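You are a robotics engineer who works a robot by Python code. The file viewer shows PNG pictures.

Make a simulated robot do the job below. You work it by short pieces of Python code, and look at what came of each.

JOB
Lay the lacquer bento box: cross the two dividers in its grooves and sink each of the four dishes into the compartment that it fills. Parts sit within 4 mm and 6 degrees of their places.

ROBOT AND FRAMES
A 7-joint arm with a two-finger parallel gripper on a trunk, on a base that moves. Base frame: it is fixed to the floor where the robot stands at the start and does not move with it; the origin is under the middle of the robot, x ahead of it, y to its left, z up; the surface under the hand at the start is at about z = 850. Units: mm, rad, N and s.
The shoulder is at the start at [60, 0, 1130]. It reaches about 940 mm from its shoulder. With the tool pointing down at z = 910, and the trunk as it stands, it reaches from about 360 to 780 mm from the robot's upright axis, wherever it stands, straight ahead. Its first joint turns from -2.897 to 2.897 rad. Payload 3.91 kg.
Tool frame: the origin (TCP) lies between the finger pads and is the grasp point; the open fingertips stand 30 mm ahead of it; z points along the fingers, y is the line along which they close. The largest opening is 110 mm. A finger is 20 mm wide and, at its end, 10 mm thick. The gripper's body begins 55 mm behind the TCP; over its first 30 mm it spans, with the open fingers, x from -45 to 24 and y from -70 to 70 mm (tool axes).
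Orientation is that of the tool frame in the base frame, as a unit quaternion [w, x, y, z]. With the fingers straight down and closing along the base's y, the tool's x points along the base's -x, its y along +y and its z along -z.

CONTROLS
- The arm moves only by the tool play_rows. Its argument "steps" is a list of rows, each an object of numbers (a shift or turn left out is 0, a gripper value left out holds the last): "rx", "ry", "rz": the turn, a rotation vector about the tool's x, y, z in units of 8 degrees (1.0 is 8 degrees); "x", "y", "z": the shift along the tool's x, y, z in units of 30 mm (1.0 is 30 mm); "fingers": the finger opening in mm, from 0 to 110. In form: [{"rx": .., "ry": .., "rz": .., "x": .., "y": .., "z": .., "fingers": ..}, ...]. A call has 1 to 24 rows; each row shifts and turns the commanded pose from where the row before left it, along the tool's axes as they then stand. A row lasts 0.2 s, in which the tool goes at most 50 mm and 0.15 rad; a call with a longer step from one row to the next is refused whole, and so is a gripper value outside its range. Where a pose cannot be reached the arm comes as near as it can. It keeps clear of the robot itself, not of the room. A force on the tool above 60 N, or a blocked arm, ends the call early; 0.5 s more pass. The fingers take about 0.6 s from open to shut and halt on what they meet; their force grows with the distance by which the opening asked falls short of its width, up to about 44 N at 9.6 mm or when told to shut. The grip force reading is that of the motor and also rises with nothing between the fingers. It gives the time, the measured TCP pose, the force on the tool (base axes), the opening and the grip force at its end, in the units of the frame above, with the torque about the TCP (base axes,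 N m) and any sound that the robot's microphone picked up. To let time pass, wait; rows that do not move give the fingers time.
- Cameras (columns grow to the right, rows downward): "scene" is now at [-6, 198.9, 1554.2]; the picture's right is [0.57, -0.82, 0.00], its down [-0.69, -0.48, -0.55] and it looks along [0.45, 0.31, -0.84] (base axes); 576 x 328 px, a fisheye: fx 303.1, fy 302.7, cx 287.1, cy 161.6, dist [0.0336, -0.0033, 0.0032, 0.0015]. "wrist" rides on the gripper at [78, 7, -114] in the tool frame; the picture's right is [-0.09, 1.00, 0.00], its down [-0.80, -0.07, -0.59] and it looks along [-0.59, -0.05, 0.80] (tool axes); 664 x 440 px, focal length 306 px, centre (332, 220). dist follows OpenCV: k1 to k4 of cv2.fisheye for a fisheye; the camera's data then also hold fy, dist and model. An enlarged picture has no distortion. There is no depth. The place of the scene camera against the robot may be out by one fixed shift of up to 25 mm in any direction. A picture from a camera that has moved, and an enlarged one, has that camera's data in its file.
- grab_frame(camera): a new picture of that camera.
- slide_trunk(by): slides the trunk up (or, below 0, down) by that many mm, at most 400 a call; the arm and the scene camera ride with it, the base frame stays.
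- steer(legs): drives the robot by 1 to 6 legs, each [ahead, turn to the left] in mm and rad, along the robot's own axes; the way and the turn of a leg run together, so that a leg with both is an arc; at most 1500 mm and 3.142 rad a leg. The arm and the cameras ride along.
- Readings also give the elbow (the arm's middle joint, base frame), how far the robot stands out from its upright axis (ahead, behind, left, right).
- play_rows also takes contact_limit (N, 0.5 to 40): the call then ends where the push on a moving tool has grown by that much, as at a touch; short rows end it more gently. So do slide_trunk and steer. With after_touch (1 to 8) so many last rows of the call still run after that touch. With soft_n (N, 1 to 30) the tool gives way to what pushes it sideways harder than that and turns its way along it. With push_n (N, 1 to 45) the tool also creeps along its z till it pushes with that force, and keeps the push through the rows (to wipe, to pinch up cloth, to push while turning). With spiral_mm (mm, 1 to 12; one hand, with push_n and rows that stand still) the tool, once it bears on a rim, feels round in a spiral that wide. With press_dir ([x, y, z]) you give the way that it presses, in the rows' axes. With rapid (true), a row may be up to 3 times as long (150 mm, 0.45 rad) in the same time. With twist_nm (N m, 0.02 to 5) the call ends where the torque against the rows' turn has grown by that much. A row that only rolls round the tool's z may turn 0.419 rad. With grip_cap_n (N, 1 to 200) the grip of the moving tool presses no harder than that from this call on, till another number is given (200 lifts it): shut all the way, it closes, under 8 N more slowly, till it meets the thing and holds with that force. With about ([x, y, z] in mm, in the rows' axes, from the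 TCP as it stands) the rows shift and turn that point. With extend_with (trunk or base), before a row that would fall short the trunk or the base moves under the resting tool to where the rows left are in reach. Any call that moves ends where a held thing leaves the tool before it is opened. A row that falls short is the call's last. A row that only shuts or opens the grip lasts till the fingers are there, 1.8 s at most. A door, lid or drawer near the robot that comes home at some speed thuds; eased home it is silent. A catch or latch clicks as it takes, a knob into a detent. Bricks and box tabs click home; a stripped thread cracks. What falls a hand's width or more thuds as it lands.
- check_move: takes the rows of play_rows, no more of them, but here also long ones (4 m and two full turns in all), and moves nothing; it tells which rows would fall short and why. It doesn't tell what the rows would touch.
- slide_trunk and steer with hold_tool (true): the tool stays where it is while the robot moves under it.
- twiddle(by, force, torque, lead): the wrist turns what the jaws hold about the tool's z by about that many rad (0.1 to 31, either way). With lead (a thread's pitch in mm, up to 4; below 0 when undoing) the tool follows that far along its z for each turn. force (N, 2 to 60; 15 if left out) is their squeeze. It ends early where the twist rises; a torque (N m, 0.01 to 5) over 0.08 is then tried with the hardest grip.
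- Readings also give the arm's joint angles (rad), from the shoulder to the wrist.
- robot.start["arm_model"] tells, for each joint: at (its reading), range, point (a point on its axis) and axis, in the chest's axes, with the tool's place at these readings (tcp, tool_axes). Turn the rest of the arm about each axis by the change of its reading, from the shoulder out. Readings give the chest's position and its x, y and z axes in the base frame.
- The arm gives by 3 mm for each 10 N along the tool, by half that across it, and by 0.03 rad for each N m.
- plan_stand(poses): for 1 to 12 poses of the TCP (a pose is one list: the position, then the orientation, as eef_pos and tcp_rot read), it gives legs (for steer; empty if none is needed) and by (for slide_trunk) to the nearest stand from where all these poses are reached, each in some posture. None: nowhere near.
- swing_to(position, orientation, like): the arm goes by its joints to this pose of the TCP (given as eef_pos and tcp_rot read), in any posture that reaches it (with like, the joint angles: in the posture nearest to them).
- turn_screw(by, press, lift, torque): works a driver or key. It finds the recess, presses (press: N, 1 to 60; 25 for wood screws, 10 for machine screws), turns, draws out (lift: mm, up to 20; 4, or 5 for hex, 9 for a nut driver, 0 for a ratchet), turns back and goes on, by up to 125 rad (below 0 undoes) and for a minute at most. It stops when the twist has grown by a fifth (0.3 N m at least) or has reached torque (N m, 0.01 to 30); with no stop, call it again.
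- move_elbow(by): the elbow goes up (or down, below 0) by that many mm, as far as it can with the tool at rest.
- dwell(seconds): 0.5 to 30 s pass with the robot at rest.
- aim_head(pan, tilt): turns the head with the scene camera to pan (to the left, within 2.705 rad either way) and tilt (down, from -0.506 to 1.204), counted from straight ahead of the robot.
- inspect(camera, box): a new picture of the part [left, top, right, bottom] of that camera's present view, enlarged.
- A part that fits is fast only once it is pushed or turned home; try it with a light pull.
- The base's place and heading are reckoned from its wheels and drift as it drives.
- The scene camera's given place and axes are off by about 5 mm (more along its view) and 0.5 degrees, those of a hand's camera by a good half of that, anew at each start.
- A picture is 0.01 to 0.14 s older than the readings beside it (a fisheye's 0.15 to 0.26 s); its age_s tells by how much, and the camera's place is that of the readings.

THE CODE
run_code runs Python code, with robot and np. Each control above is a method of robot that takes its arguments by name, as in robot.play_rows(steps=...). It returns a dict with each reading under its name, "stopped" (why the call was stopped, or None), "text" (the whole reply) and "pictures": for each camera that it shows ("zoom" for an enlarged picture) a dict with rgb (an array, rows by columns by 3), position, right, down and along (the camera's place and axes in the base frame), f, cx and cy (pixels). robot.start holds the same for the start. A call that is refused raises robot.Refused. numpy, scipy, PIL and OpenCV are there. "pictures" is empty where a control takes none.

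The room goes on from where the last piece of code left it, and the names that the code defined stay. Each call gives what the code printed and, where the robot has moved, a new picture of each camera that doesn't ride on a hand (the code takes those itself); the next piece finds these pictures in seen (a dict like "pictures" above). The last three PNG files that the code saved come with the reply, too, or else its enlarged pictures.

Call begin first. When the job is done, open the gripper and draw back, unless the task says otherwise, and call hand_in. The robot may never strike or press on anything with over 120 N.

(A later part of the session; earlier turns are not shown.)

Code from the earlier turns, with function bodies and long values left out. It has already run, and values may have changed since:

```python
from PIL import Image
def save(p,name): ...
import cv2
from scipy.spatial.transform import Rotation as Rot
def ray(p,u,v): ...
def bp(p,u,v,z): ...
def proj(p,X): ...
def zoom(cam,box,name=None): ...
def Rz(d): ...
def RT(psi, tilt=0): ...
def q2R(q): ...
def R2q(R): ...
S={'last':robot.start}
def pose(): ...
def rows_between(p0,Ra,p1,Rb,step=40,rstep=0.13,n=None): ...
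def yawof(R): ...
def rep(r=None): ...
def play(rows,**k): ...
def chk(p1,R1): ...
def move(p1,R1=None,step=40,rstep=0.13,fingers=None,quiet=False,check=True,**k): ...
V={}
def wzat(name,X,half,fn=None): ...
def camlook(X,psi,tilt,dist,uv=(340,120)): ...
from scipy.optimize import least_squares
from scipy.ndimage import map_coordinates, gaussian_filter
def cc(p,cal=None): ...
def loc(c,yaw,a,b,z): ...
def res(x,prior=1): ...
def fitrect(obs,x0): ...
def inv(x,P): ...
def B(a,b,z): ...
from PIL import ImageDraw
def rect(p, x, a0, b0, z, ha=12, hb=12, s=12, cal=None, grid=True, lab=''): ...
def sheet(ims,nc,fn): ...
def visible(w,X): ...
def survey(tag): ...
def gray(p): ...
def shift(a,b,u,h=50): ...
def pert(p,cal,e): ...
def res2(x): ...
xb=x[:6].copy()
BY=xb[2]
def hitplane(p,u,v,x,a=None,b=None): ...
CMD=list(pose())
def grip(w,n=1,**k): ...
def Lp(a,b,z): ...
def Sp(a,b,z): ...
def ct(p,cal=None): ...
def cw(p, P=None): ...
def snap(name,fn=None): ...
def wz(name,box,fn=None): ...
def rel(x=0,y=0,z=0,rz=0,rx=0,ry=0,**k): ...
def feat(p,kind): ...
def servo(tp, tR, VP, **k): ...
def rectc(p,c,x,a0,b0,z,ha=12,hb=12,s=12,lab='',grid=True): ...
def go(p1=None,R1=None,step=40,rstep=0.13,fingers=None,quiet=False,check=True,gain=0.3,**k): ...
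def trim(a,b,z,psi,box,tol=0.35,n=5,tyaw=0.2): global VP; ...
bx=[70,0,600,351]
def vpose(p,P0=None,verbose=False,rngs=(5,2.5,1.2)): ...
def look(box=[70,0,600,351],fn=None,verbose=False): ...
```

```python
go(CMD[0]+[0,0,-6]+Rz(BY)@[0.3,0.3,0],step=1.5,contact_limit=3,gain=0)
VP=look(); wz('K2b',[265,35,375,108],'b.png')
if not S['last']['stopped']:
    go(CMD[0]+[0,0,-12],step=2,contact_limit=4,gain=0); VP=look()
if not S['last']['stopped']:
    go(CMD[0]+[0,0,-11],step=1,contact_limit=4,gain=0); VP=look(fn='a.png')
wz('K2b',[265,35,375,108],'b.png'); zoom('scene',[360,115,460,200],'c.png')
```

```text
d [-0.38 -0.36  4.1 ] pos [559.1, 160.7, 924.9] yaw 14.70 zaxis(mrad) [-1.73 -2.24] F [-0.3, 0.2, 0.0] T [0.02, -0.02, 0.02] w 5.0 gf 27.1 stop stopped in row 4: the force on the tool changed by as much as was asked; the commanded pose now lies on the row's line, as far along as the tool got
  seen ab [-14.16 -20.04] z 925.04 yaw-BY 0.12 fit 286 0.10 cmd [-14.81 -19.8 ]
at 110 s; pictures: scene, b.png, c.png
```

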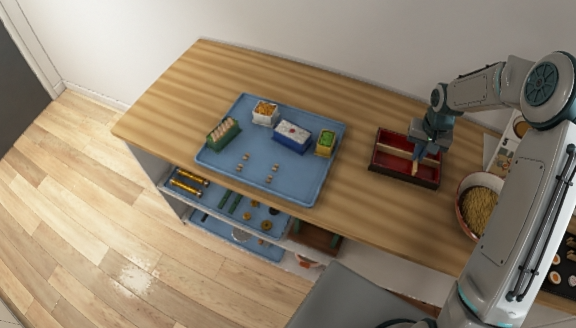

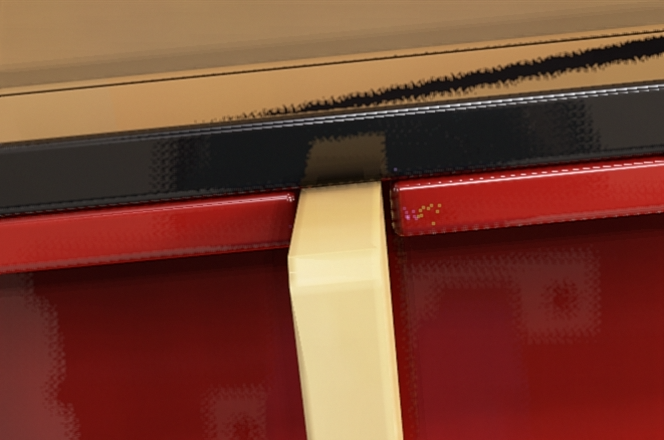

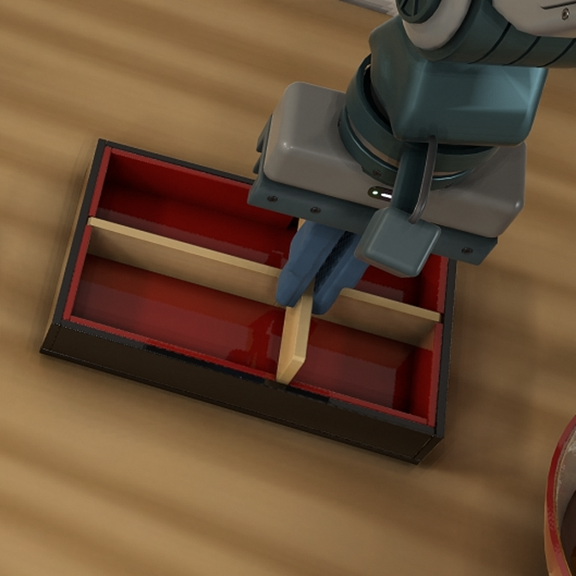

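```python
go(CMD[0]+[0,0,-5],step=1,contact_limit=4,gain=0)
S['last']=robot.dwell(seconds=0.5); rep()
VP=look(fn='a.png'); wz('K2b',[265,35,375,108],'b.png'); wz('K2c',[280,170,390,243],'c.png')
```

```text
d [ 1.06 -0.71  0.38] pos [560.4, 160.1, 920.3] yaw 14.70 zaxis(mrad) [-1.73 -2.24] F [-0.3, -0.3, 0.9] T [-0.02, 0.0, 0.02] w 5.0 gf 27.1 stop None
pos [560.3, 160.1, 920.4] yaw 14.70 zaxis(mrad) [-1.73 -2.24] F [-0.3, 0.0, -0.1] T [-0.01, -0.03, 0.01] w 5.0 gf 27.0 stop None
  seen ab [-13.82 -19.76] z 920.34 yaw-BY 0.12 fit 289 0.10 cmd [-14.81 -19.8 ]
at 111 s; pictures: scene, a.png, b.png, c.png
```

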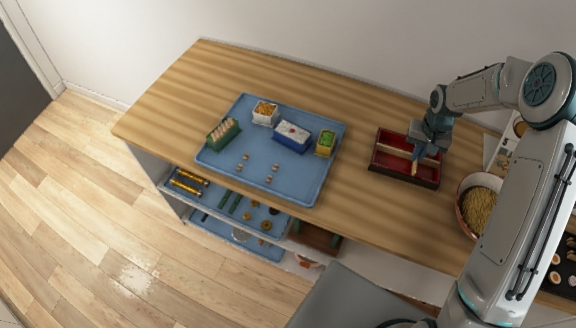

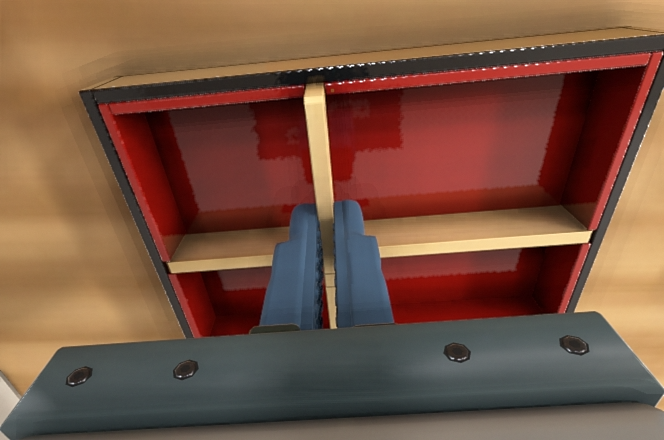

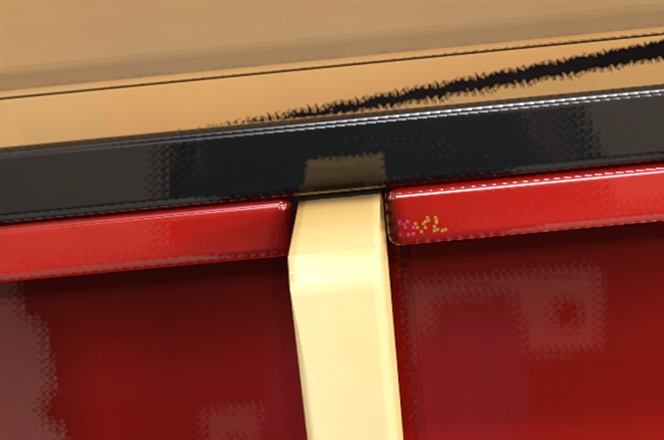

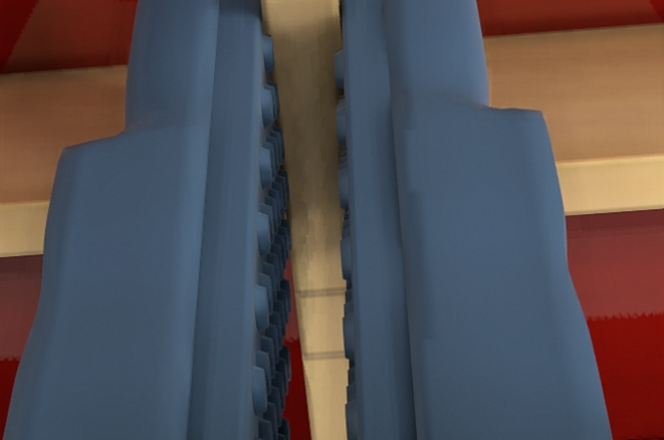

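```python
go(CMD[0]+[0,0,-12]+Rz(BY)@[-0.2,-0.1,0],step=2,contact_limit=4,gain=0); VP=look()
if not S['last']['stopped']:
    go(CMD[0]+[0,0,-10],step=1,contact_limit=4,gain=0); VP=look(fn='a.png')
wz('K2b',[265,35,375,108],'b.png'); zoom('scene',[360,115,460,200],'c.png')
```

```text
d [1.43 1.03 0.68] pos [560.6, 161.7, 908.6] yaw 14.70 zaxis(mrad) [-1.73 -2.24] F [0.2, 0.1, 0.4] T [0.01, -0.01, -0.02] w 5.0 gf 26.7 stop None
  seen ab [-14.17 -19.75] z 908.71 yaw-BY 0.12 fit 253 0.09 cmd [-15.01 -19.9 ]
d [3.13 0.63 3.88] pos [562.3, 161.3, 901.8] yaw 14.70 zaxis(mrad) [ 0.26 -1.98] F [-0.3, -1.1, -0.5] T [0.02, -0.05, -0.02] w 5.0 gf 26.3 stop stopped in row 10: the force on the tool changed by as much as was asked; the commanded pose now lies on the row's line, as far along as the tool got
  seen ab [-13.45 -19.67] z 901.58 yaw-BY 0.07 fit 231 0.09 cmd [-15.01 -19.9 ]
at 115 s; pictures: scene, a.png, b.png, c.png
```

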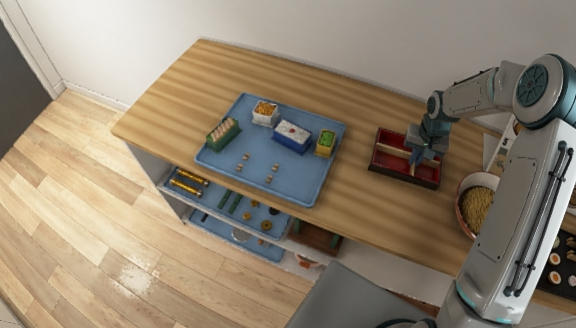

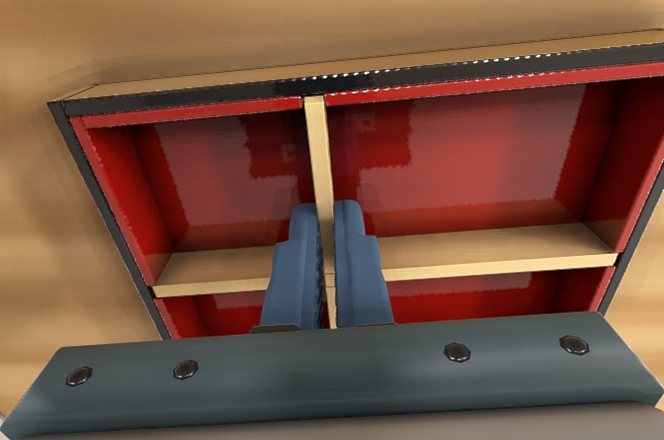

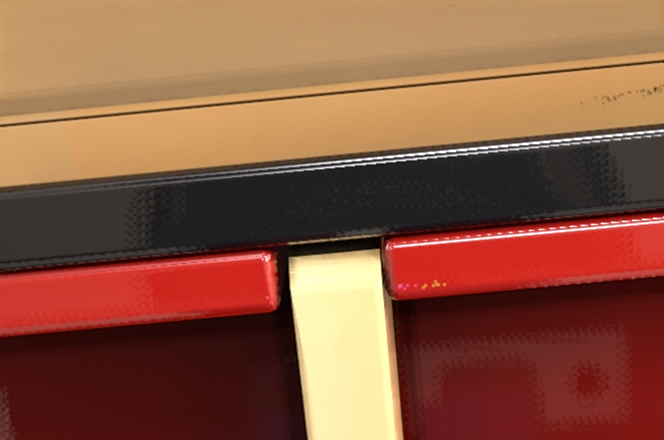

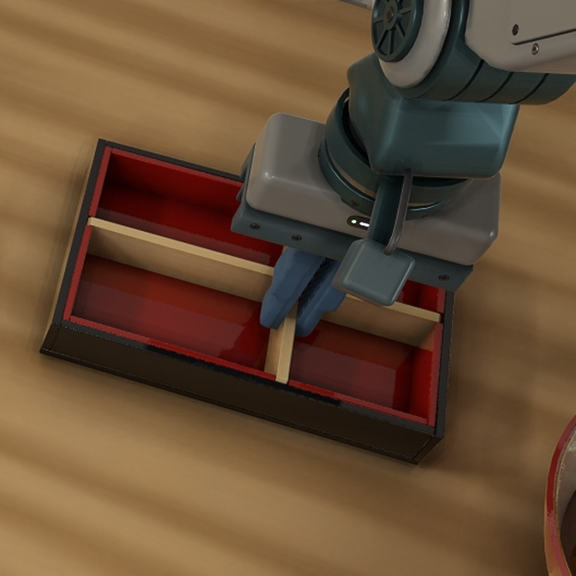

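```python
grip(22)
go(CMD[0]+[0,0,40],step=15)
go(B(-10,0,1000),RT(BY),fingers=110)
VP=look([140,0,540,265],'a.png')
zoom('scene',[360,115,460,200],'b.png')
go([470,450,1030],RT(0))
snap('M1'); wz('M1z',[170,0,510,226],'c.png')
```

```text
pos [562.3, 161.4, 901.7] yaw 14.70 zaxis(mrad) [ 2.24 -1.73] F [-0.4, -0.4, -0.7] T [0.0, -0.04, 0.01] w 21.8 gf 0.1 stop None
d [ 0.03 -0.47  0.4 ] pos [559.2, 160.2, 942.2] yaw 14.59 zaxis(mrad) [ 2.24 -1.73] F [0.8, 0.3, 0.5] T [0.02, -0.03, 0.0] w 21.8 gf 0.0 stop None
d [-0.25 -0.29 -1.8 ] pos [558.8, 180.9, 998.2] yaw 14.59 zaxis(mrad) [-3.46 -4.48] F [0.4, 0.1, -1.0] T [-0.01, -0.05, 0.01] w 109.9 gf 0.1 stop None
  seen ab [-10.11   0.73] z 998.07 yaw-BY 0.07 fit 352 0.12 cmd [-10.09  -0.07]
d [ 0.8 -2.5  1. ] pos [470.8, 447.5, 1031.0] yaw 0.11 zaxis(mrad) [-6.   -0.01] F [0.0, -0.2, 0.6] T [0.01, -0.01, 0.04] w 109.9 gf 0.1 stop None
at 120 s; pictures: scene, a.png, b.png, c.png
```

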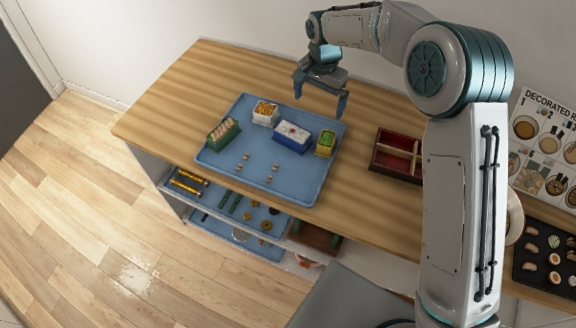

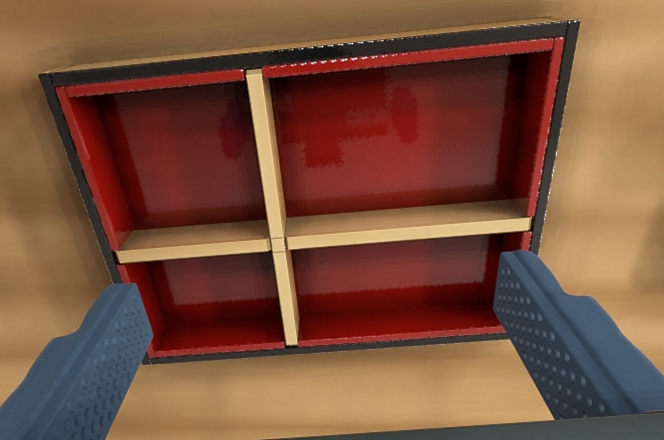

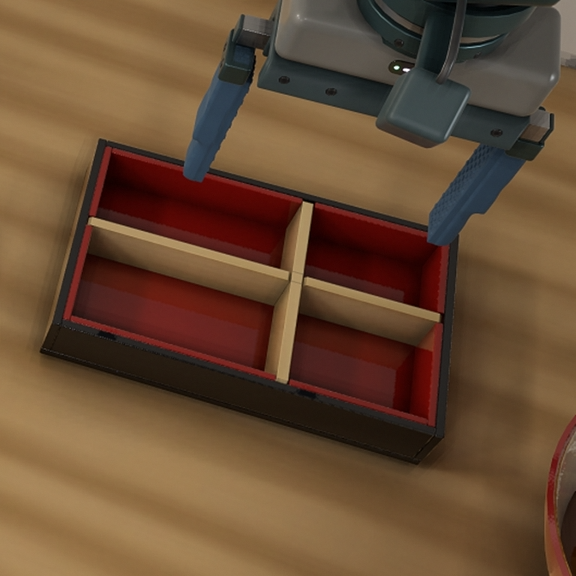

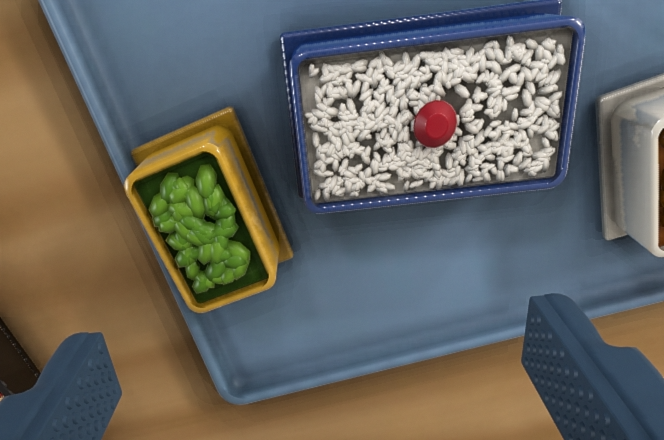

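```python
def tri(L):
    A=np.zeros((3,3)); b=np.zeros(3)
    for p,u,v in L:
        o,d=ray(p,u,v); Mx=np.eye(3)-np.outer(d,d); A+=Mx; b+=Mx@o
    return np.linalg.solve(A,b)
m=cc(V['M1z']); e1=cc(V['E1z']); e2=cc(V['E2']); e3=cc(V['E3'])
print('plum',tri([(m,436,123),(e1,329,90),(e2,273,101),(e3,318,169)]))
print('blue rim FL',tri([(m,567,187),(e1,274,182),(e2,315,149),(e3,375,149)]))
print('white rim',tri([(e1,218,235),(e2,337,195),(e3,474,86)]),tri([(e1,316,317),(e2,410,156),(e3,384,115)]))
def quad(p,pts,z):
    P=np.array([bp(p,u,v,z)[:2] for u,v in pts]); d=np.diff(np.vstack([P,P[:1]]),axis=0)
    print(P.mean(0) if len(P)==4 else (P[0]+P[2])/2,np.linalg.norm(d,axis=1),np.degrees(np.arctan2(d[:,1],d[:,0])))
for z in (900,905):
    print(z); quad(m,[(288,48),(587,13),(567,187),(307,214)],z); quad(m,[(121,175),(216,135),(281,285),(194,316)],z); quad(e1,[(218,235),(305,225),(316,317),(237,326)],z)
print('flanges'); quad(m,[(131,151),(232,106),(294,259)],863); quad(e1,[(222,219),(311,210),(320,300)],863)
quad(e2,[(432,106),(472,129),(497,0)],863); quad(e2,[(455,113),(486,132),(568,18),(530,-4)],902)
```

```text
plum [435.9  496.44 905.29]
blue rim FL [462.46 548.85 900.79]
white rim [512.54 622.78 835.95] [ 417.16  588.94 1003.56]
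900
[437.84 496.9 ] [101.68  56.68 102.92  56.86] [  90.8     2.56  -89.08 -178.69]
[471.19 403.86] [40.73 63.25 42.   63.26] [ 105.44   15.75  -74.56 -165.41]
[460.7  611.68] [56.34 64.15 55.97 64.81] [-166.62  103.2    14.06  -76.48]
905
[436.96 496.05] [ 99.61  55.52 100.82  55.7 ] [  90.8     2.56  -89.08 -178.69]
[469.62 404.9 ] [39.89 61.96 41.14 61.96] [ 105.44   15.75  -74.56 -165.41]
[460.38 609.91] [55.4  63.08 55.04 63.74] [-166.62  103.2    14.06  -76.48]
flanges
[471.67 403.95] [48.73 70.38 85.23] [ 106.12   15.59 -129.54]
[461.31 611.49] [63.58 68.2  93.22] [-167.49  102.48  -34.51]
[332.42 641.68] [ 51.92 111.62  97.45] [  88.48 -152.3    -0.01]
[327.97 667.85] [36.98 98.33 37.27 94.65] [  87.36 -179.34  -86.96    0.85]
at 120 s; pictures: none, as the robot has not moved
```

```python
DS=dict(y=[471.3,403.9,15.5],w=[461,611.6,13],b=[437.7,496.7,-89.1],g=[329,666,0])
d=DS['y']
go([d[0],d[1],1000],RT(d[2]),fingers=62)
go([d[0],d[1],950],RT(d[2])); S['last']=robot.dwell(seconds=0.5)
wz('Y1',[220,60,440,206],'a.png'); snap('Y1f','b.png')
```

```text
d [0.8 0.9 1. ] pos [472.1, 404.8, 1001.0] yaw 15.74 zaxis(mrad) [1.16 6.21] F [-0.2, 0.3, -0.2] T [-0.02, -0.02, 0.01] w 81.8 gf 0.1 stop None
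d [-0.5  0.4 -1. ] pos [470.8, 404.3, 949.0] yaw 15.40 zaxis(mrad) [-0.54  3.96] F [-0.5, -0.1, -0.4] T [0.01, 0.01, 0.01] w 61.9 gf 0.1 stop None
at 123 s; pictures: scene, a.png, b.png
```

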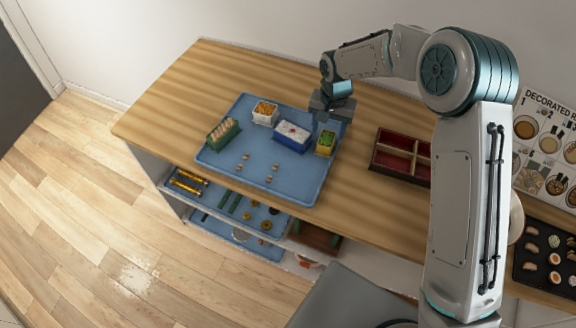

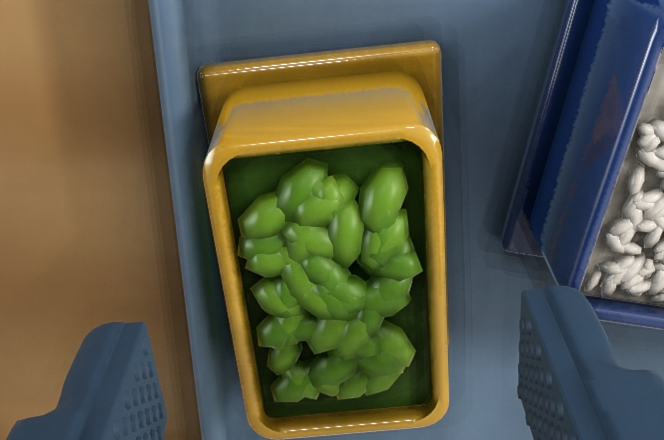

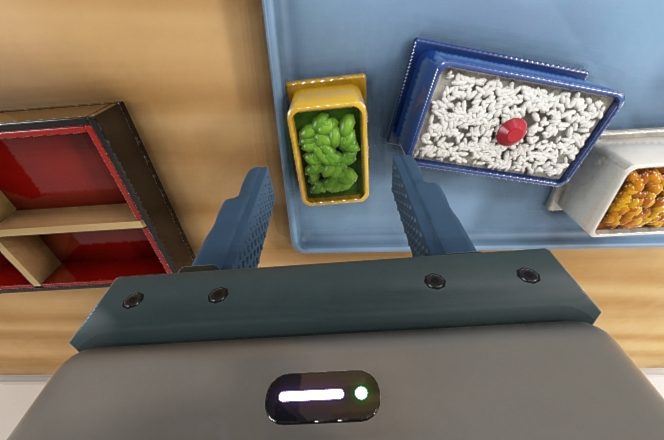

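```python
def trect(p,zt,x0=-45,x1=65,hy=40,s=7,lab='',box=None):
    # tool frame: up = +x (camera side), right = +y
    xs=x1-(np.arange(int((x1-x0)*s))+0.5)/s; ys=-hy+(np.arange(int(2*hy*s))+0.5)/s
    X,Y=np.meshgrid(xs,ys,indexing='ij'); uv=proj(ct(p),np.stack([X,Y,np.full_like(X,zt)],-1)).astype(np.float32)
    I=Image.fromarray(cv2.remap(np.asarray(p['rgb']).astype(np.uint8),uv[...,0],uv[...,1],cv2.INTER_LINEAR)); d=ImageDraw.Draw(I)
    f=lambda x,y:((y+hy)*s,(x1-x)*s)
    d.line([f(x0,0),f(x1,0)],fill=(0,255,255)); d.line([f(0,-hy),f(0,hy)],fill=(0,255,255))
    if box is not None:
        cx,cy,L,W=box; d.rectangle([f(cx+L/2,cy-W/2),f(cx-L/2,cy+W/2)],outline=(255,0,255))
    d.text((3,3),lab,fill=(255,255,0)); return I
t=ct(V['Y1'])
for zt in (47,49,51):
    print(zt,'left',bp(t,204,185,zt)[:2],bp(t,245,410,zt)[:2],'right',bp(t,443,160,zt)[:2],bp(t,449,395,zt)[:2],'near',bp(t,240,143,zt)[:2],bp(t,405,126,zt)[:2],'far',bp(t,280,439,zt)[:2],bp(t,415,428,zt)[:2])
print('flange',bp(t,196,66,88),bp(t,440,40,88))
sheet([trect(V['Y1'],49,box=(0,0,63,41.5)),trect(V['Y1'],88,box=(0,0,69.5,49.6))],2,'a.png')
```

```text
47 left [ 25.27 -20.65] [-21.01 -20.27] right [25.96 20.83] [-21.11  21.19] near [ 31.81 -13.36] [32.16 14.59] far [-28.7  -14.05] [-28.45  14.07]
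49 left [ 24.62 -20.99] [-22.24 -20.6 ] right [25.31 21.01] [-22.35  21.37] near [ 31.24 -13.61] [31.6  14.69] far [-30.03 -14.31] [-29.78  14.16]
51 left [ 23.97 -21.33] [-23.47 -20.94] right [24.67 21.19] [-23.58  21.55] near [ 30.66 -13.86] [31.03 14.79] far [-31.36 -14.56] [-31.11  14.26]
flange [ 36.01 -25.08  88.  ] [36.57 24.33 88.  ]
at 123 s; pictures: a.png
```

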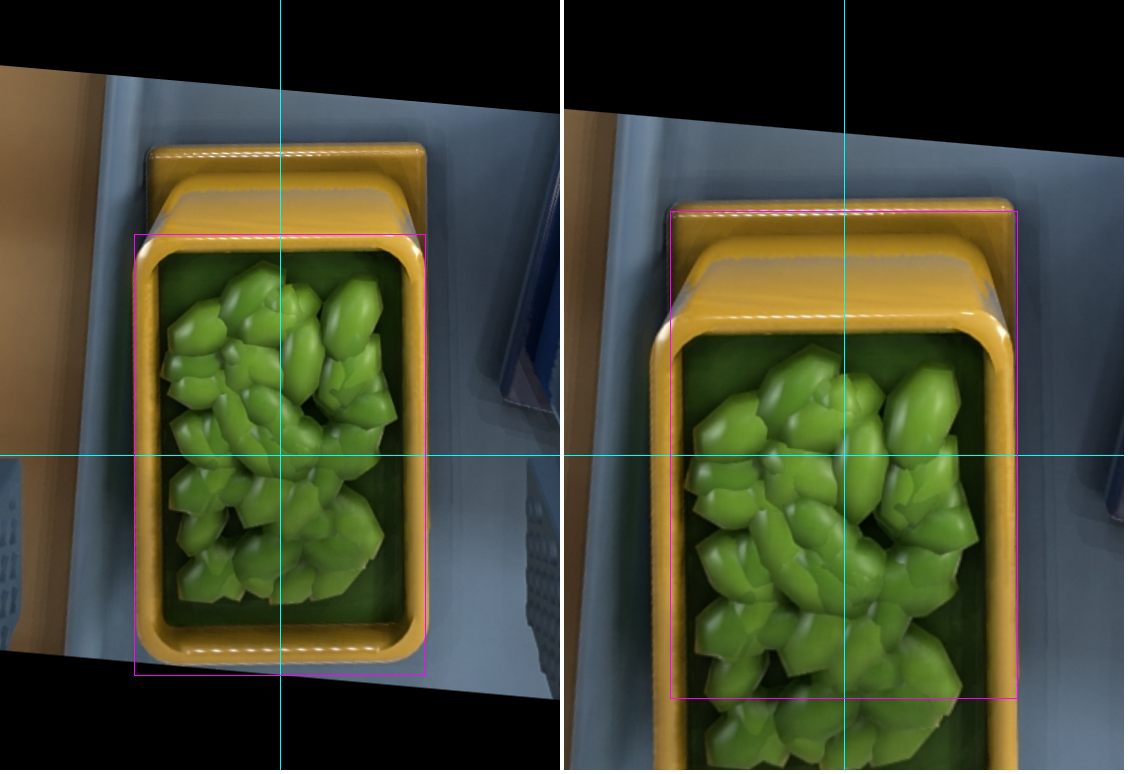

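```python
def pick(dx,dy,rz,wopen,z=918.0,cap=20):
    p=CMD[0]+CMD[1]@[dx,dy,0]; R=RT(yawof(CMD[1])-rz); p[2]=940
    go(p,R,fingers=wopen); p=CMD[0].copy(); p[2]=z
    r=go(p,RT(yawof(CMD[1])),contact_limit=4,step=8)
    if r['stopped']: return False
    grip(0,grip_cap_n=cap); S['last']=robot.dwell(seconds=0.7); rep(); return True
if pick(0.8,0.1,-0.47,54):
    wz('Y2',[200,70,460,243],'a.png')
    go(CMD[0]+[0,0,15],step=5); S['last']=robot.dwell(seconds=1); rep()
    wz('Y3',[200,70,460,243],'b.png'); zoom('scene',[285,100,365,170],'c.png')
```

```text
d [-1.35 -0.6   0.  ] pos [469.0, 403.3, 940.0] yaw 15.98 zaxis(mrad) [-0.56  3.96] F [0.1, 0.2, 0.0] T [-0.02, 0.01, -0.02] w 54.8 gf 0.0 stop None
d [ 0.95  3.28 -1.1 ] pos [470.9, 407.0, 916.9] yaw 15.98 zaxis(mrad) [-2.54  3.68] F [0.4, -0.6, -0.6] T [-0.01, 0.01, 0.04] w 54.8 gf 0.1 stop None
pos [470.8, 407.0, 916.5] yaw 15.87 zaxis(mrad) [ 4.52 -3.41] F [-0.9, 0.5, 0.6] T [0.02, 0.01, 0.0] w 41.3 gf 17.2 stop None
pos [470.8, 407.1, 916.5] yaw 15.87 zaxis(mrad) [ 4.52 -3.41] F [-0.9, -0.5, 1.1] T [0.01, -0.02, 0.01] w 41.3 gf 17.3 stop None
d [-0.03  0.09  0.33] pos [470.2, 404.8, 933.0] yaw 15.87 zaxis(mrad) [ 4.52 -3.41] F [-1.2, 0.3, -2.5] T [0.02, -0.02, -0.02] w 41.3 gf 17.2 stop None
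pos [471.3, 405.0, 932.5] yaw 15.87 zaxis(mrad) [ 4.52 -3.41] F [-0.6, 0.0, -1.8] T [0.01, 0.0, -0.02] w 41.3 gf 17.2 stop None
at 128 s; pictures: scene, a.png, b.png, c.png
```

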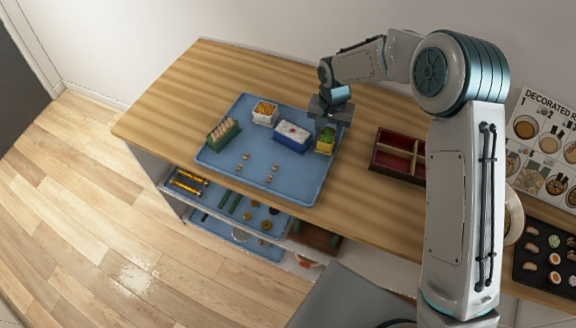

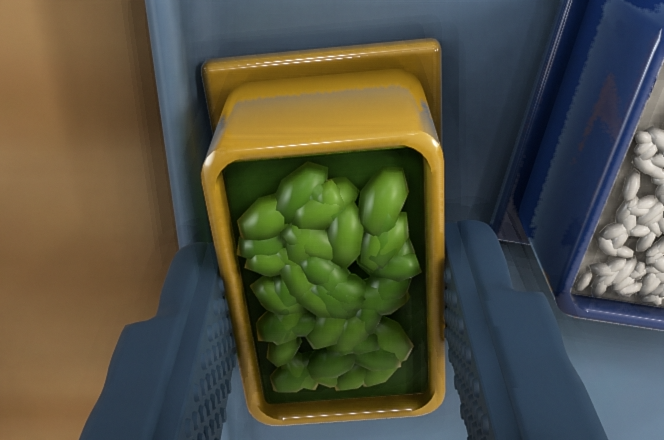

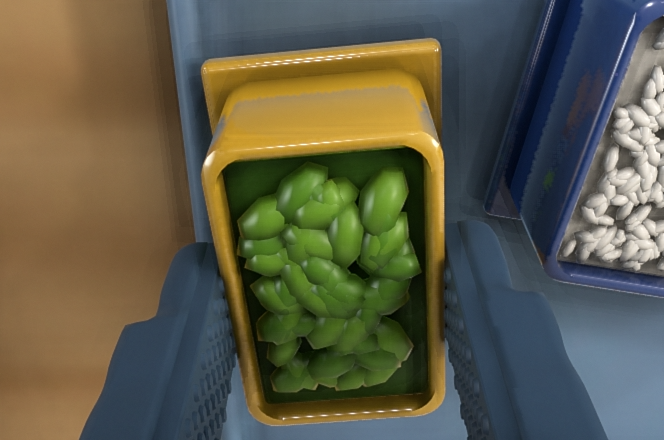

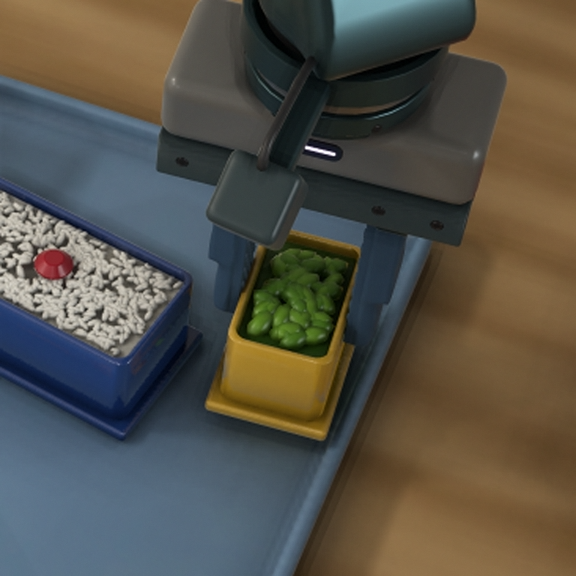

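```python
t=ct(V['Y3'])
for zf in (55,57): print('flange',zf,bp(t,215,59,zf)[:2],bp(t,428,38,zf)[:2],'sides',bp(t,202,75,zf-3)[:2],bp(t,441,52,zf-3)[:2])
for zt in (15,17):
    print(zt,'left',bp(t,202,185,zt)[:2],bp(t,245,395,zt)[:2],'right',bp(t,444,165,zt)[:2],bp(t,445,385,zt)[:2],'near',bp(t,240,147,zt)[:2],bp(t,405,131,zt)[:2],'far',bp(t,280,426,zt)[:2],bp(t,415,415,zt)[:2])
p=CMD[0].copy(); p[2]=1000; go(p,step=25)
go(B(35.7,-58,1000),RT(BY+90),step=25,rstep=0.1)
go(B(35.7,-58,956),step=15); S['last']=robot.dwell(seconds=0.5)
bx=[170,0,620,298]
VP=look(bx,'a.png',True); zoom('scene',[360,115,460,200],'c.png')
```

```text
flange 55 [ 37.43 -21.31] [37.68 22.27] sides [ 35.3 -24. ] [35.53 24.54]
flange 57 [ 36.95 -21.64] [37.21 22.45] sides [ 34.79 -24.37] [35.02 24.76]
15 left [ 26.78 -20.58] [-18.99 -20.34] right [26.7  20.88] [-20.08  20.89] near [ 32.79 -13.02] [33.07 14.5 ] far [-27.92 -14.21] [-27.46  14.55]
17 left [ 25.98 -21.01] [-20.5  -20.76] right [25.91 21.11] [-21.61  21.12] near [ 32.09 -13.32] [32.38 14.62] far [-29.57 -14.54] [-29.11  14.68]
d [1.68 0.77 0.1 ] pos [471.9, 405.5, 1000.1] yaw 15.87 zaxis(mrad) [ 4.52 -3.41] F [-0.6, 0.0, -1.4] T [-0.01, 0.0, 0.01] w 41.3 gf 17.3 stop None
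d [-1.19 -0.75  0.9 ] pos [616.6, 135.7, 1000.9] yaw 104.47 zaxis(mrad) [0.87 4.39] F [-0.3, 0.0, -1.2] T [0.0, -0.01, -0.01] w 41.3 gf 16.8 stop None
d [ 1.61 -1.45 -0.1 ] pos [619.4, 135.0, 955.9] yaw 104.38 zaxis(mrad) [1.23 1.58] F [-0.6, -1.4, -1.0] T [0.01, 0.01, -0.01] w 41.3 gf 16.8 stop None
[((0, -1, 0), 68, -0.05), ((0, -1, 1), 64, 0.07), ((0, 1, 1), 15, 0.05), ((1, -1, 1), 43, -0.0)]
  seen ab [ 36.12 -58.91] z 955.24 yaw-BY 89.93 fit 190 0.11 cmd [ 36.06 -58.54]
at 135 s; pictures: scene, a.png, c.png
```

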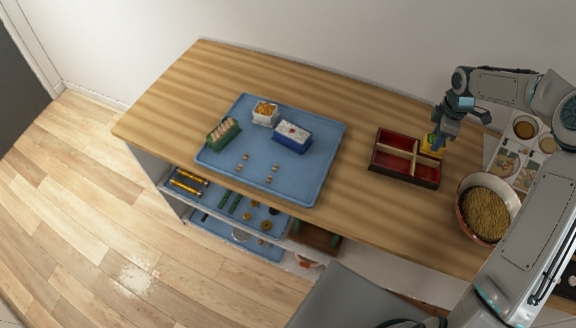

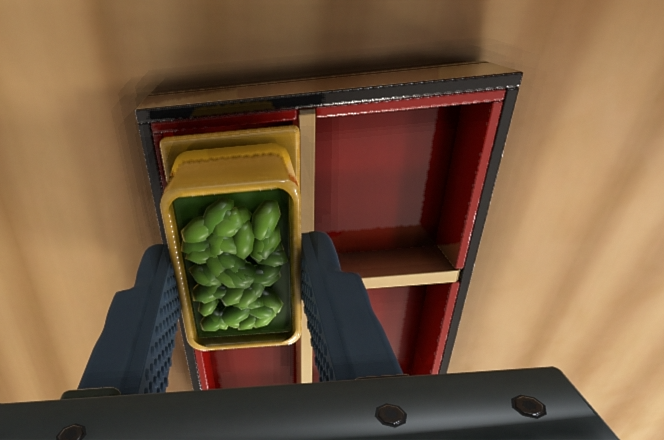

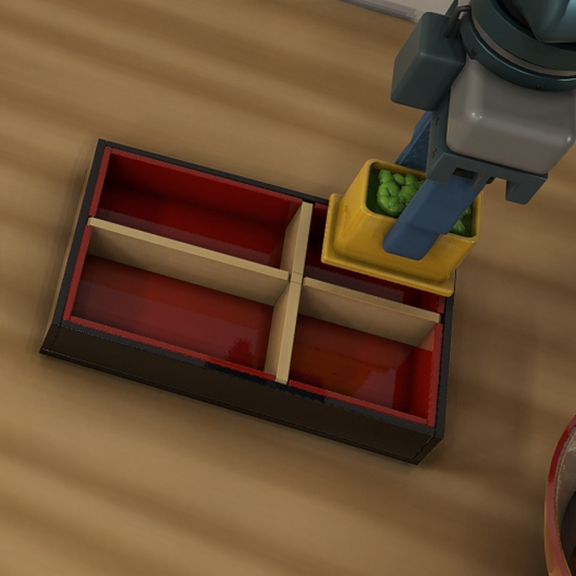

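```python
trim(35.9,-56.4,945,89.8,bx,tol=0.45,tyaw=0.35,n=4)
p=wz('Y4',[260,45,400,138],'a.png'); zoom('scene',[400,125,455,180],'c.png')
```

```text
seen ab [ 35.63 -55.53] z 945.72 yaw-BY 90.00 fit 195 0.11 cmd [ 35.84 -56.03]
  seen ab [ 36.2  -56.42] z 945.17 yaw-BY 89.98 fit 197 0.12 cmd [ 36.05 -56.73]
at 137 s; pictures: scene, a.png, c.png
```

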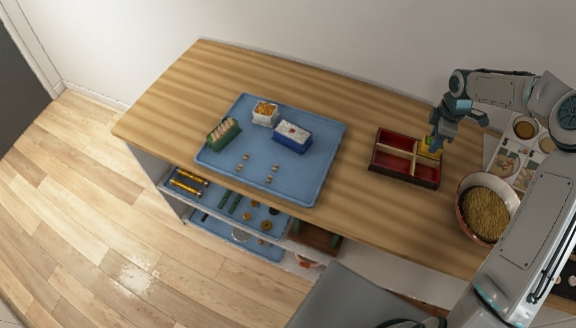

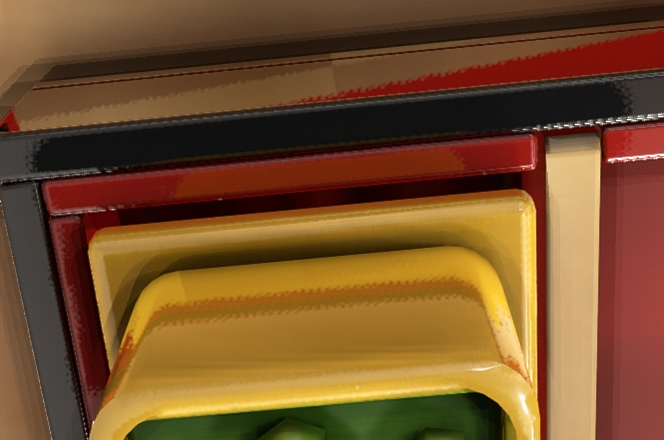

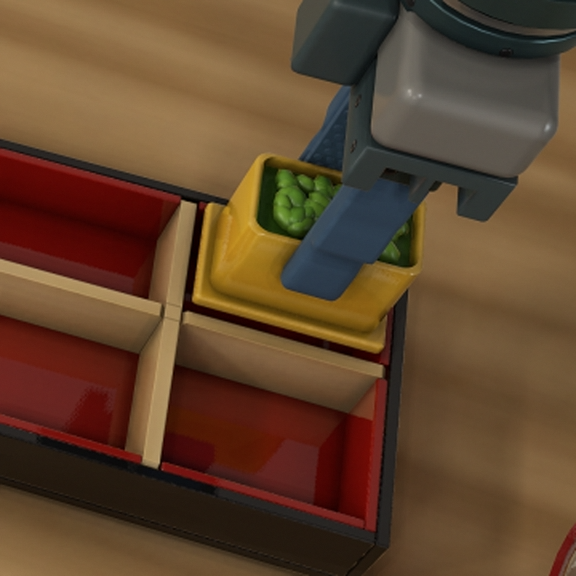

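```python
def sink(bx):
    global VP
    r=go(CMD[0]+[0,0,-9],step=2,contact_limit=4,gain=0); VP=look(bx)
    if r['stopped']: return
    r=go(CMD[0]+[0,0,-13],step=3,contact_limit=4,gain=0); VP=look(bx)
    if r['stopped']: return
    r=go(CMD[0]+[0,0,-11],step=1,contact_limit=4,gain=0); VP=look(bx)
sink(bx)
wz('Y5',[200,45,460,218],'a.png'); zoom('scene',[360,115,460,200],'c.png')
```

```text
d [ 0.98 -0.48  1.35] pos [618.8, 137.3, 937.5] yaw 104.38 zaxis(mrad) [1.23 1.58] F [0.2, 0.2, -1.5] T [-0.02, 0.01, 0.0] w 41.3 gf 16.9 stop None
  seen ab [ 35.73 -55.82] z 937.21 yaw-BY 89.92 fit 200 0.09 cmd [ 36.05 -56.73]
d [0.28 1.02 0.05] pos [618.1, 138.8, 923.2] yaw 104.38 zaxis(mrad) [1.23 1.58] F [-0.6, 0.1, -0.8] T [-0.02, -0.02, 0.02] w 41.3 gf 17.4 stop None
  seen ab [ 36.33 -56.07] z 923.25 yaw-BY 89.88 fit 207 0.11 cmd [ 36.05 -56.73]
d [-0.12  0.42  6.45] pos [617.7, 138.2, 918.6] yaw 104.38 zaxis(mrad) [0.87 4.39] F [-1.0, -0.3, 0.5] T [0.02, 0.0, -0.01] w 41.3 gf 16.7 stop stopped in row 10: the force on the tool changed by as much as was asked; the commanded pose now lies on the row's line, as far along as the tool got
  seen ab [ 35.85 -56.3 ] z 917.32 yaw-BY 89.91 fit 194 0.11 cmd [ 36.05 -56.73]
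at 142 s; pictures: scene, a.png, c.png
```

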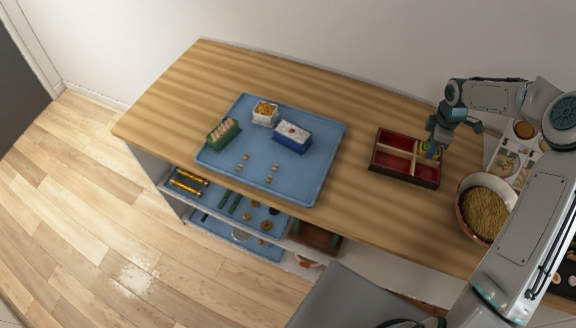

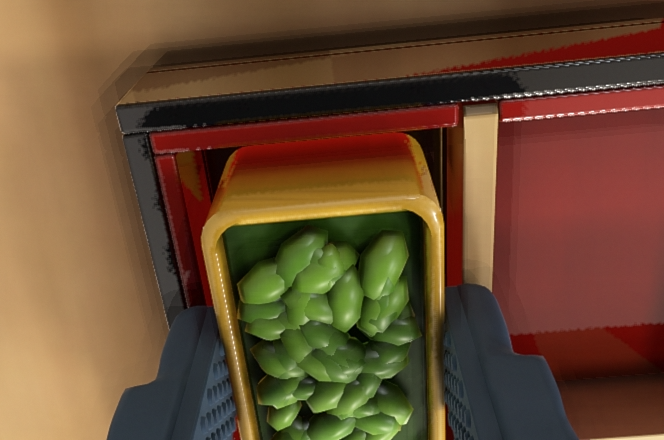

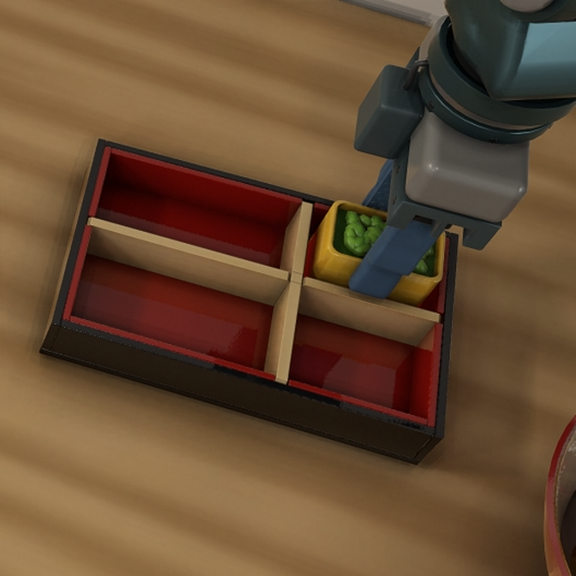

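```python
grip(54)
go(CMD[0]+[0,0,30],step=10); p=CMD[0].copy(); p[2]=995; go(p)
zoom('scene',[360,115,460,200],'c.png')
d=DS['w']
for z in (995,950,918): chk([d[0],d[1],z],RT(d[2]))
go([d[0],d[1],995],RT(d[2]),fingers=80)
go([d[0],d[1],950],RT(d[2])); S['last']=robot.dwell(seconds=0.5); print(S['last']['joint angles'])
wz('W1',[200,50,460,223],'a.png'); snap('W1f','b.png')
```

```text
pos [617.9, 138.5, 918.5] yaw 104.38 zaxis(mrad) [-5.61 -0.71] F [-0.1, -1.0, -0.6] T [-0.04, -0.01, 0.0] w 54.4 gf 0.0 stop None
d [-0.32  1.22 -2.1 ] pos [617.5, 139.0, 946.5] yaw 104.38 zaxis(mrad) [-5.61 -0.71] F [-0.4, -0.9, -0.3] T [-0.02, 0.01, -0.03] w 54.4 gf 0.0 stop None
d [-1.32  0.16 -1.3 ] pos [616.4, 138.3, 993.7] yaw 104.38 zaxis(mrad) [-5.61 -0.71] F [0.2, 0.6, 0.0] T [-0.01, 0.01, -0.01] w 54.4 gf 0.1 stop None
every row is in reach
every row is in reach
every row is in reach
d [ 0.   0.1 -0.5] pos [461.0, 611.7, 994.5] yaw 13.33 zaxis(mrad) [-1.99 -0.23] F [-0.3, -0.1, 0.3] T [0.0, 0.01, 0.0] w 80.4 gf 0.0 stop None
d [ 0.9 -0.2 -3. ] pos [461.9, 611.4, 947.0] yaw 12.97 zaxis(mrad) [1.99 0.23] F [-0.4, -0.1, -0.1] T [0.0, 0.02, 0.02] w 80.4 gf 0.0 stop None
[-0.955, 1.384, 0.209, 0.356, -0.209, 1.408, 0.801]
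at 150 s; pictures: scene, c.png, a.png, b.png
```

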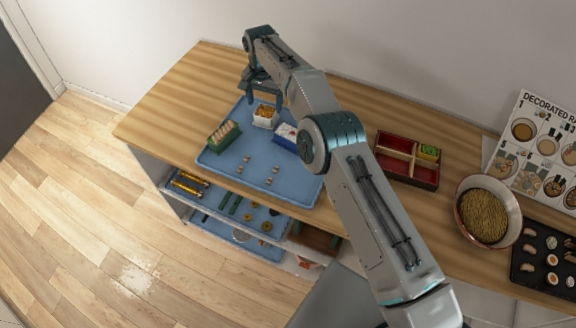

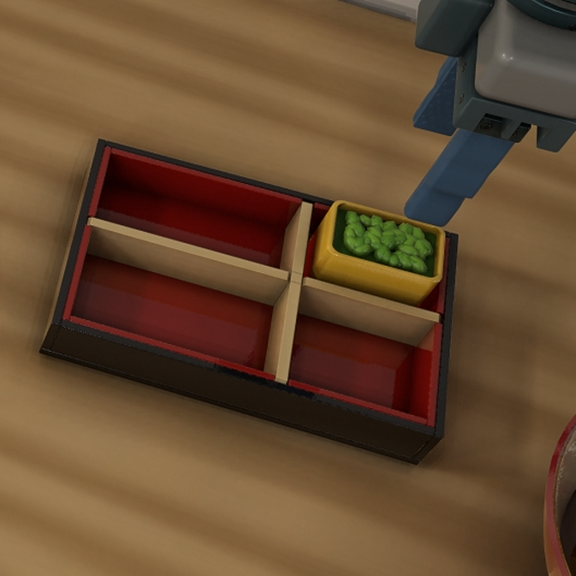

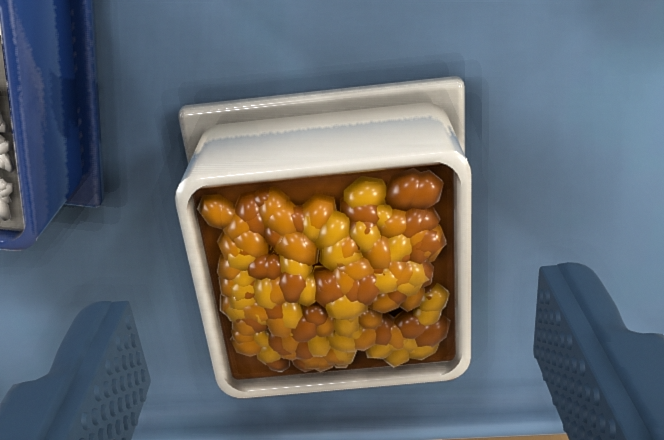

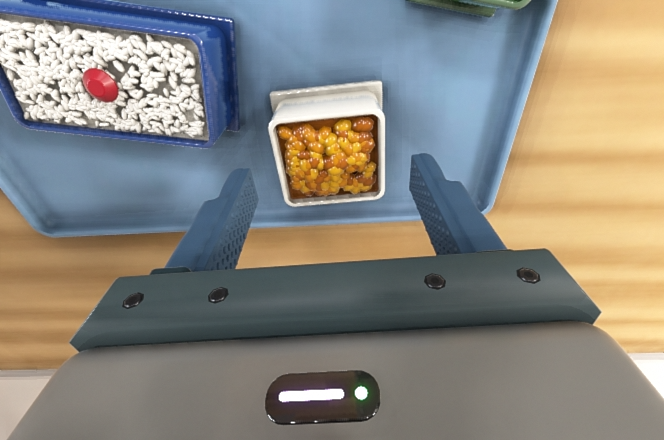

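```python
print(S['last']['text'])
t=ct(V['W1'])
def meas(t,zt,**k):
    o={}
    for n,(a,b) in k.items():
        P=bp(t,*a,zt)[:2]; Q=bp(t,*b,zt)[:2]; d=Q-P
        ang=np.degrees(np.arctan(d[1]/d[0])) if abs(d[0])>abs(d[1]) else -np.degrees(np.arctan(d[0]/d[1]))
        print(' ',zt,n,(P+Q)/2,'ang %.2f'%ang)
for zt in (46,48): meas(t,zt,left=((176,205),(219,380)),right=((471,175),(470,355)),near=((205,177),(440,151)),far=((245,398),(445,381)))
meas(t,88,flange=((190,105),(455,77))); print(bp(t,179,112,85),bp(t,465,85,85))
```

```text
clock: 149.9
eef_pos: [461.7, 611.6, 947.4]
tcp_rot: [0.0, -0.114, 0.993, 0.0]
force: [-0.5, -0.6, 0.9]
mean force: [-0.5, 0.1, -0.32]
torque: [0.01, -0.01, 0.02]
grip_width: 80.4
finger_force: 0.0
joint angles: [-0.955, 1.384, 0.209, 0.356, -0.209, 1.408, 0.801]
elbow: [272.3, 315.3, 1175.5]
trunk travel left (down, up): [-585.0, 25.0]
robot x, y, heading: [2.2, 0.9, 0.003]
stands out: [515.0, 250.0, 672.0, 258.0]
chest position: [-0.3, -0.0, 1140.1]
chest axes: [[1.0, 0.0, -0.0001], [0.0, 1.0, -0.0003], [0.0001, 0.0003, 1.0]]
head pan, tilt: [0.606, 0.993]
  46 left [ -0.16 -30.63] ang -1.71
  46 right [ 1.14 30.12] ang -0.62
  46 near [27.39 -0.28] ang -1.26
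  46 far [-27.39  -0.06] ang -0.73
  48 left [ -1.14 -31.1 ] ang -1.71
  48 right [ 0.18 30.42] ang -0.62
  48 near [26.76 -0.36] ang -1.26
  48 far [-28.71  -0.14] ang -0.73
  88 flange [31.6  -0.41] ang -0.69
[ 30.54 -35.05  85.  ] [30.68 33.86 85.  ]
at 150 s; pictures: none, as the robot has not moved
```

```python
if pick(-0.4,-0.4,-0.85,74,z=918.5):
    wz('W2',[180,70,480,269],'a.png')
    go(CMD[0]+[0,0,15],step=5); S['last']=robot.dwell(seconds=1); rep()
    wz('W3',[180,70,480,269],'b.png'); zoom('scene',[225,80,305,150],'c.png')
```

```text
d [-0.05  0.56 -0.6 ] pos [461.7, 611.8, 939.4] yaw 14.01 zaxis(mrad) [ 2.23 -1.74] F [-0.6, 0.0, -0.4] T [0.01, 0.01, 0.01] w 75.5 gf 0.0 stop None
d [ 0.47 -1.11  0.3 ] pos [462.2, 610.3, 918.8] yaw 14.01 zaxis(mrad) [ 2.23 -1.74] F [-0.7, 0.4, -0.1] T [0.0, 0.04, -0.03] w 74.4 gf 0.0 stop None
pos [462.3, 610.4, 918.5] yaw 14.01 zaxis(mrad) [ 2.23 -1.74] F [1.1, -0.3, 0.7] T [0.0, 0.04, -0.01] w 61.4 gf 17.7 stop None
pos [462.3, 610.4, 918.5] yaw 13.89 zaxis(mrad) [ 2.23 -1.74] F [0.2, -1.0, 0.1] T [-0.01, -0.03, 0.01] w 61.4 gf 17.5 stop None
d [ 0.93 -1.28  1.31] pos [462.8, 609.8, 934.9] yaw 14.01 zaxis(mrad) [ 2.47 -3.72] F [0.8, 0.0, -2.5] T [0.02, 0.02, -0.01] w 61.4 gf 17.7 stop None
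pos [463.1, 609.8, 934.6] yaw 14.01 zaxis(mrad) [ 2.47 -3.72] F [0.0, -0.1, -2.0] T [-0.01, 0.01, 0.04] w 61.4 gf 17.2 stop None
at 156 s; pictures: scene, a.png, b.png, c.png
```

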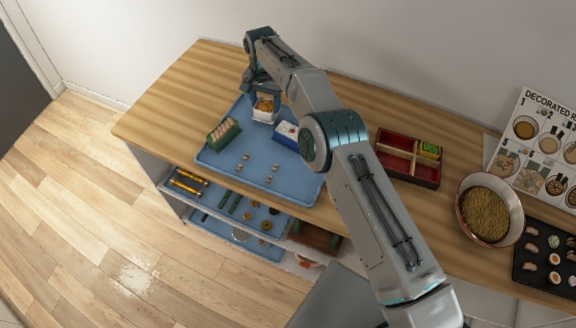

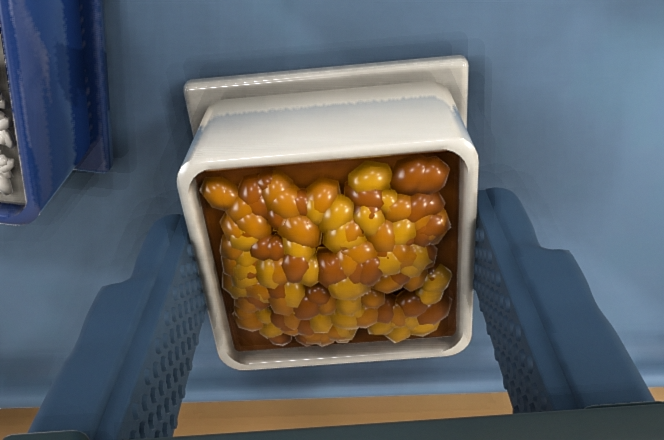

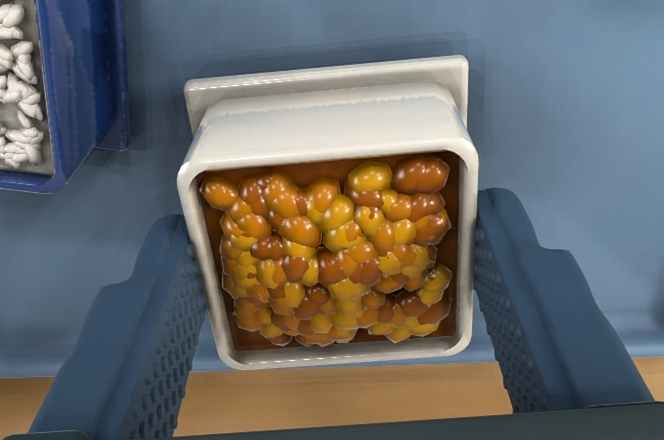

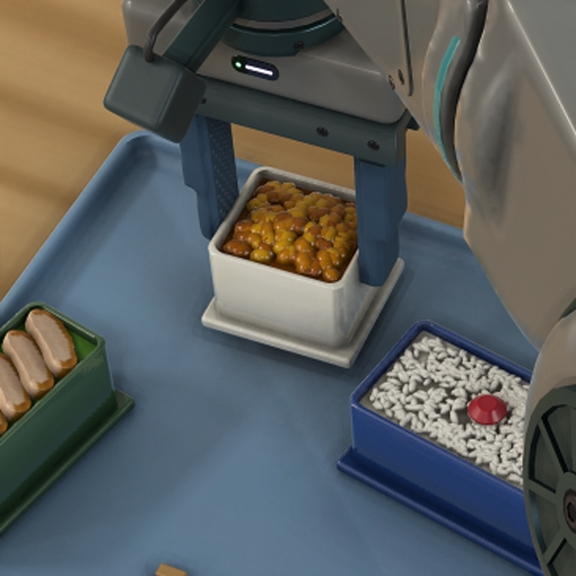

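```python
t=ct(V['W3'])
for zt in (18,19): meas(t,zt,left=((177,185),(218,350)),right=((478,160),(472,330)),near=((205,163),(445,136)),far=((245,370),(445,355)))
meas(t,58.5,flange=((195,80),(455,55))); print(bp(t,184,88,55.5),bp(t,468,65,55.5))
p=CMD[0].copy(); p[2]=995; go(p,step=20)
go(B(-28.8,-58.5,995),RT(BY),step=25,rstep=0.1)
go(B(-28.8,-58.5,958),step=15); S['last']=robot.dwell(seconds=0.5)
bx=[190,0,664,314]
VP=look(bx,'a.png',True); zoom('scene',[360,115,460,200],'c.png')
```

```text
18 left [ -0.63 -30.74] ang -0.27
  18 right [-0.33 31.14] ang -0.29
  18 near [26.08  0.1 ] ang -1.64
  18 far [-29.15  -0.13] ang -0.41
  19 left [ -1.23 -31.03] ang -0.27
  19 right [-0.92 31.32] ang -0.29
  19 near [25.68  0.05] ang -1.64
  19 far [-29.97  -0.18] ang -0.41
  58.5 flange [30.86  0.15] ang -0.31
[ 29.86 -34.15  55.5 ] [29.27 34.75 55.5 ]
d [ 0.65 -0.59  0.6 ] pos [462.8, 610.1, 995.6] yaw 14.01 zaxis(mrad) [ 2.47 -3.72] F [0.5, -0.2, -2.0] T [0.02, 0.0, 0.0] w 61.4 gf 17.5 stop None
d [-0.47  0.85 -2.4 ] pos [555.0, 120.7, 992.6] yaw 14.36 zaxis(mrad) [0. 0.] F [-0.5, -0.2, -1.4] T [-0.01, -0.01, -0.02] w 61.4 gf 17.7 stop None
d [-0.37 -0.15 -0.6 ] pos [555.1, 119.7, 957.4] yaw 14.36 zaxis(mrad) [ 0.25 -1.98] F [0.1, 0.0, -1.8] T [0.01, 0.0, 0.01] w 61.4 gf 17.3 stop None
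[((0, -1, 1), 89, 0.05), ((0, 1, 0), 18, -0.12), ((0, 1, 1), 15, 0.08), ((1, -1, 0), 1, -0.11), ((1, -1, 1), 3, 0.1), ((1, 1, 0), 60, -0.0), ((1, 1, 1), 57, 0.0)]
  seen ab [-29.36 -58.58] z 956.97 yaw-BY -0.08 fit 243 0.15 cmd [-28.92 -58.51]
at 165 s; pictures: scene, a.png, c.png
```

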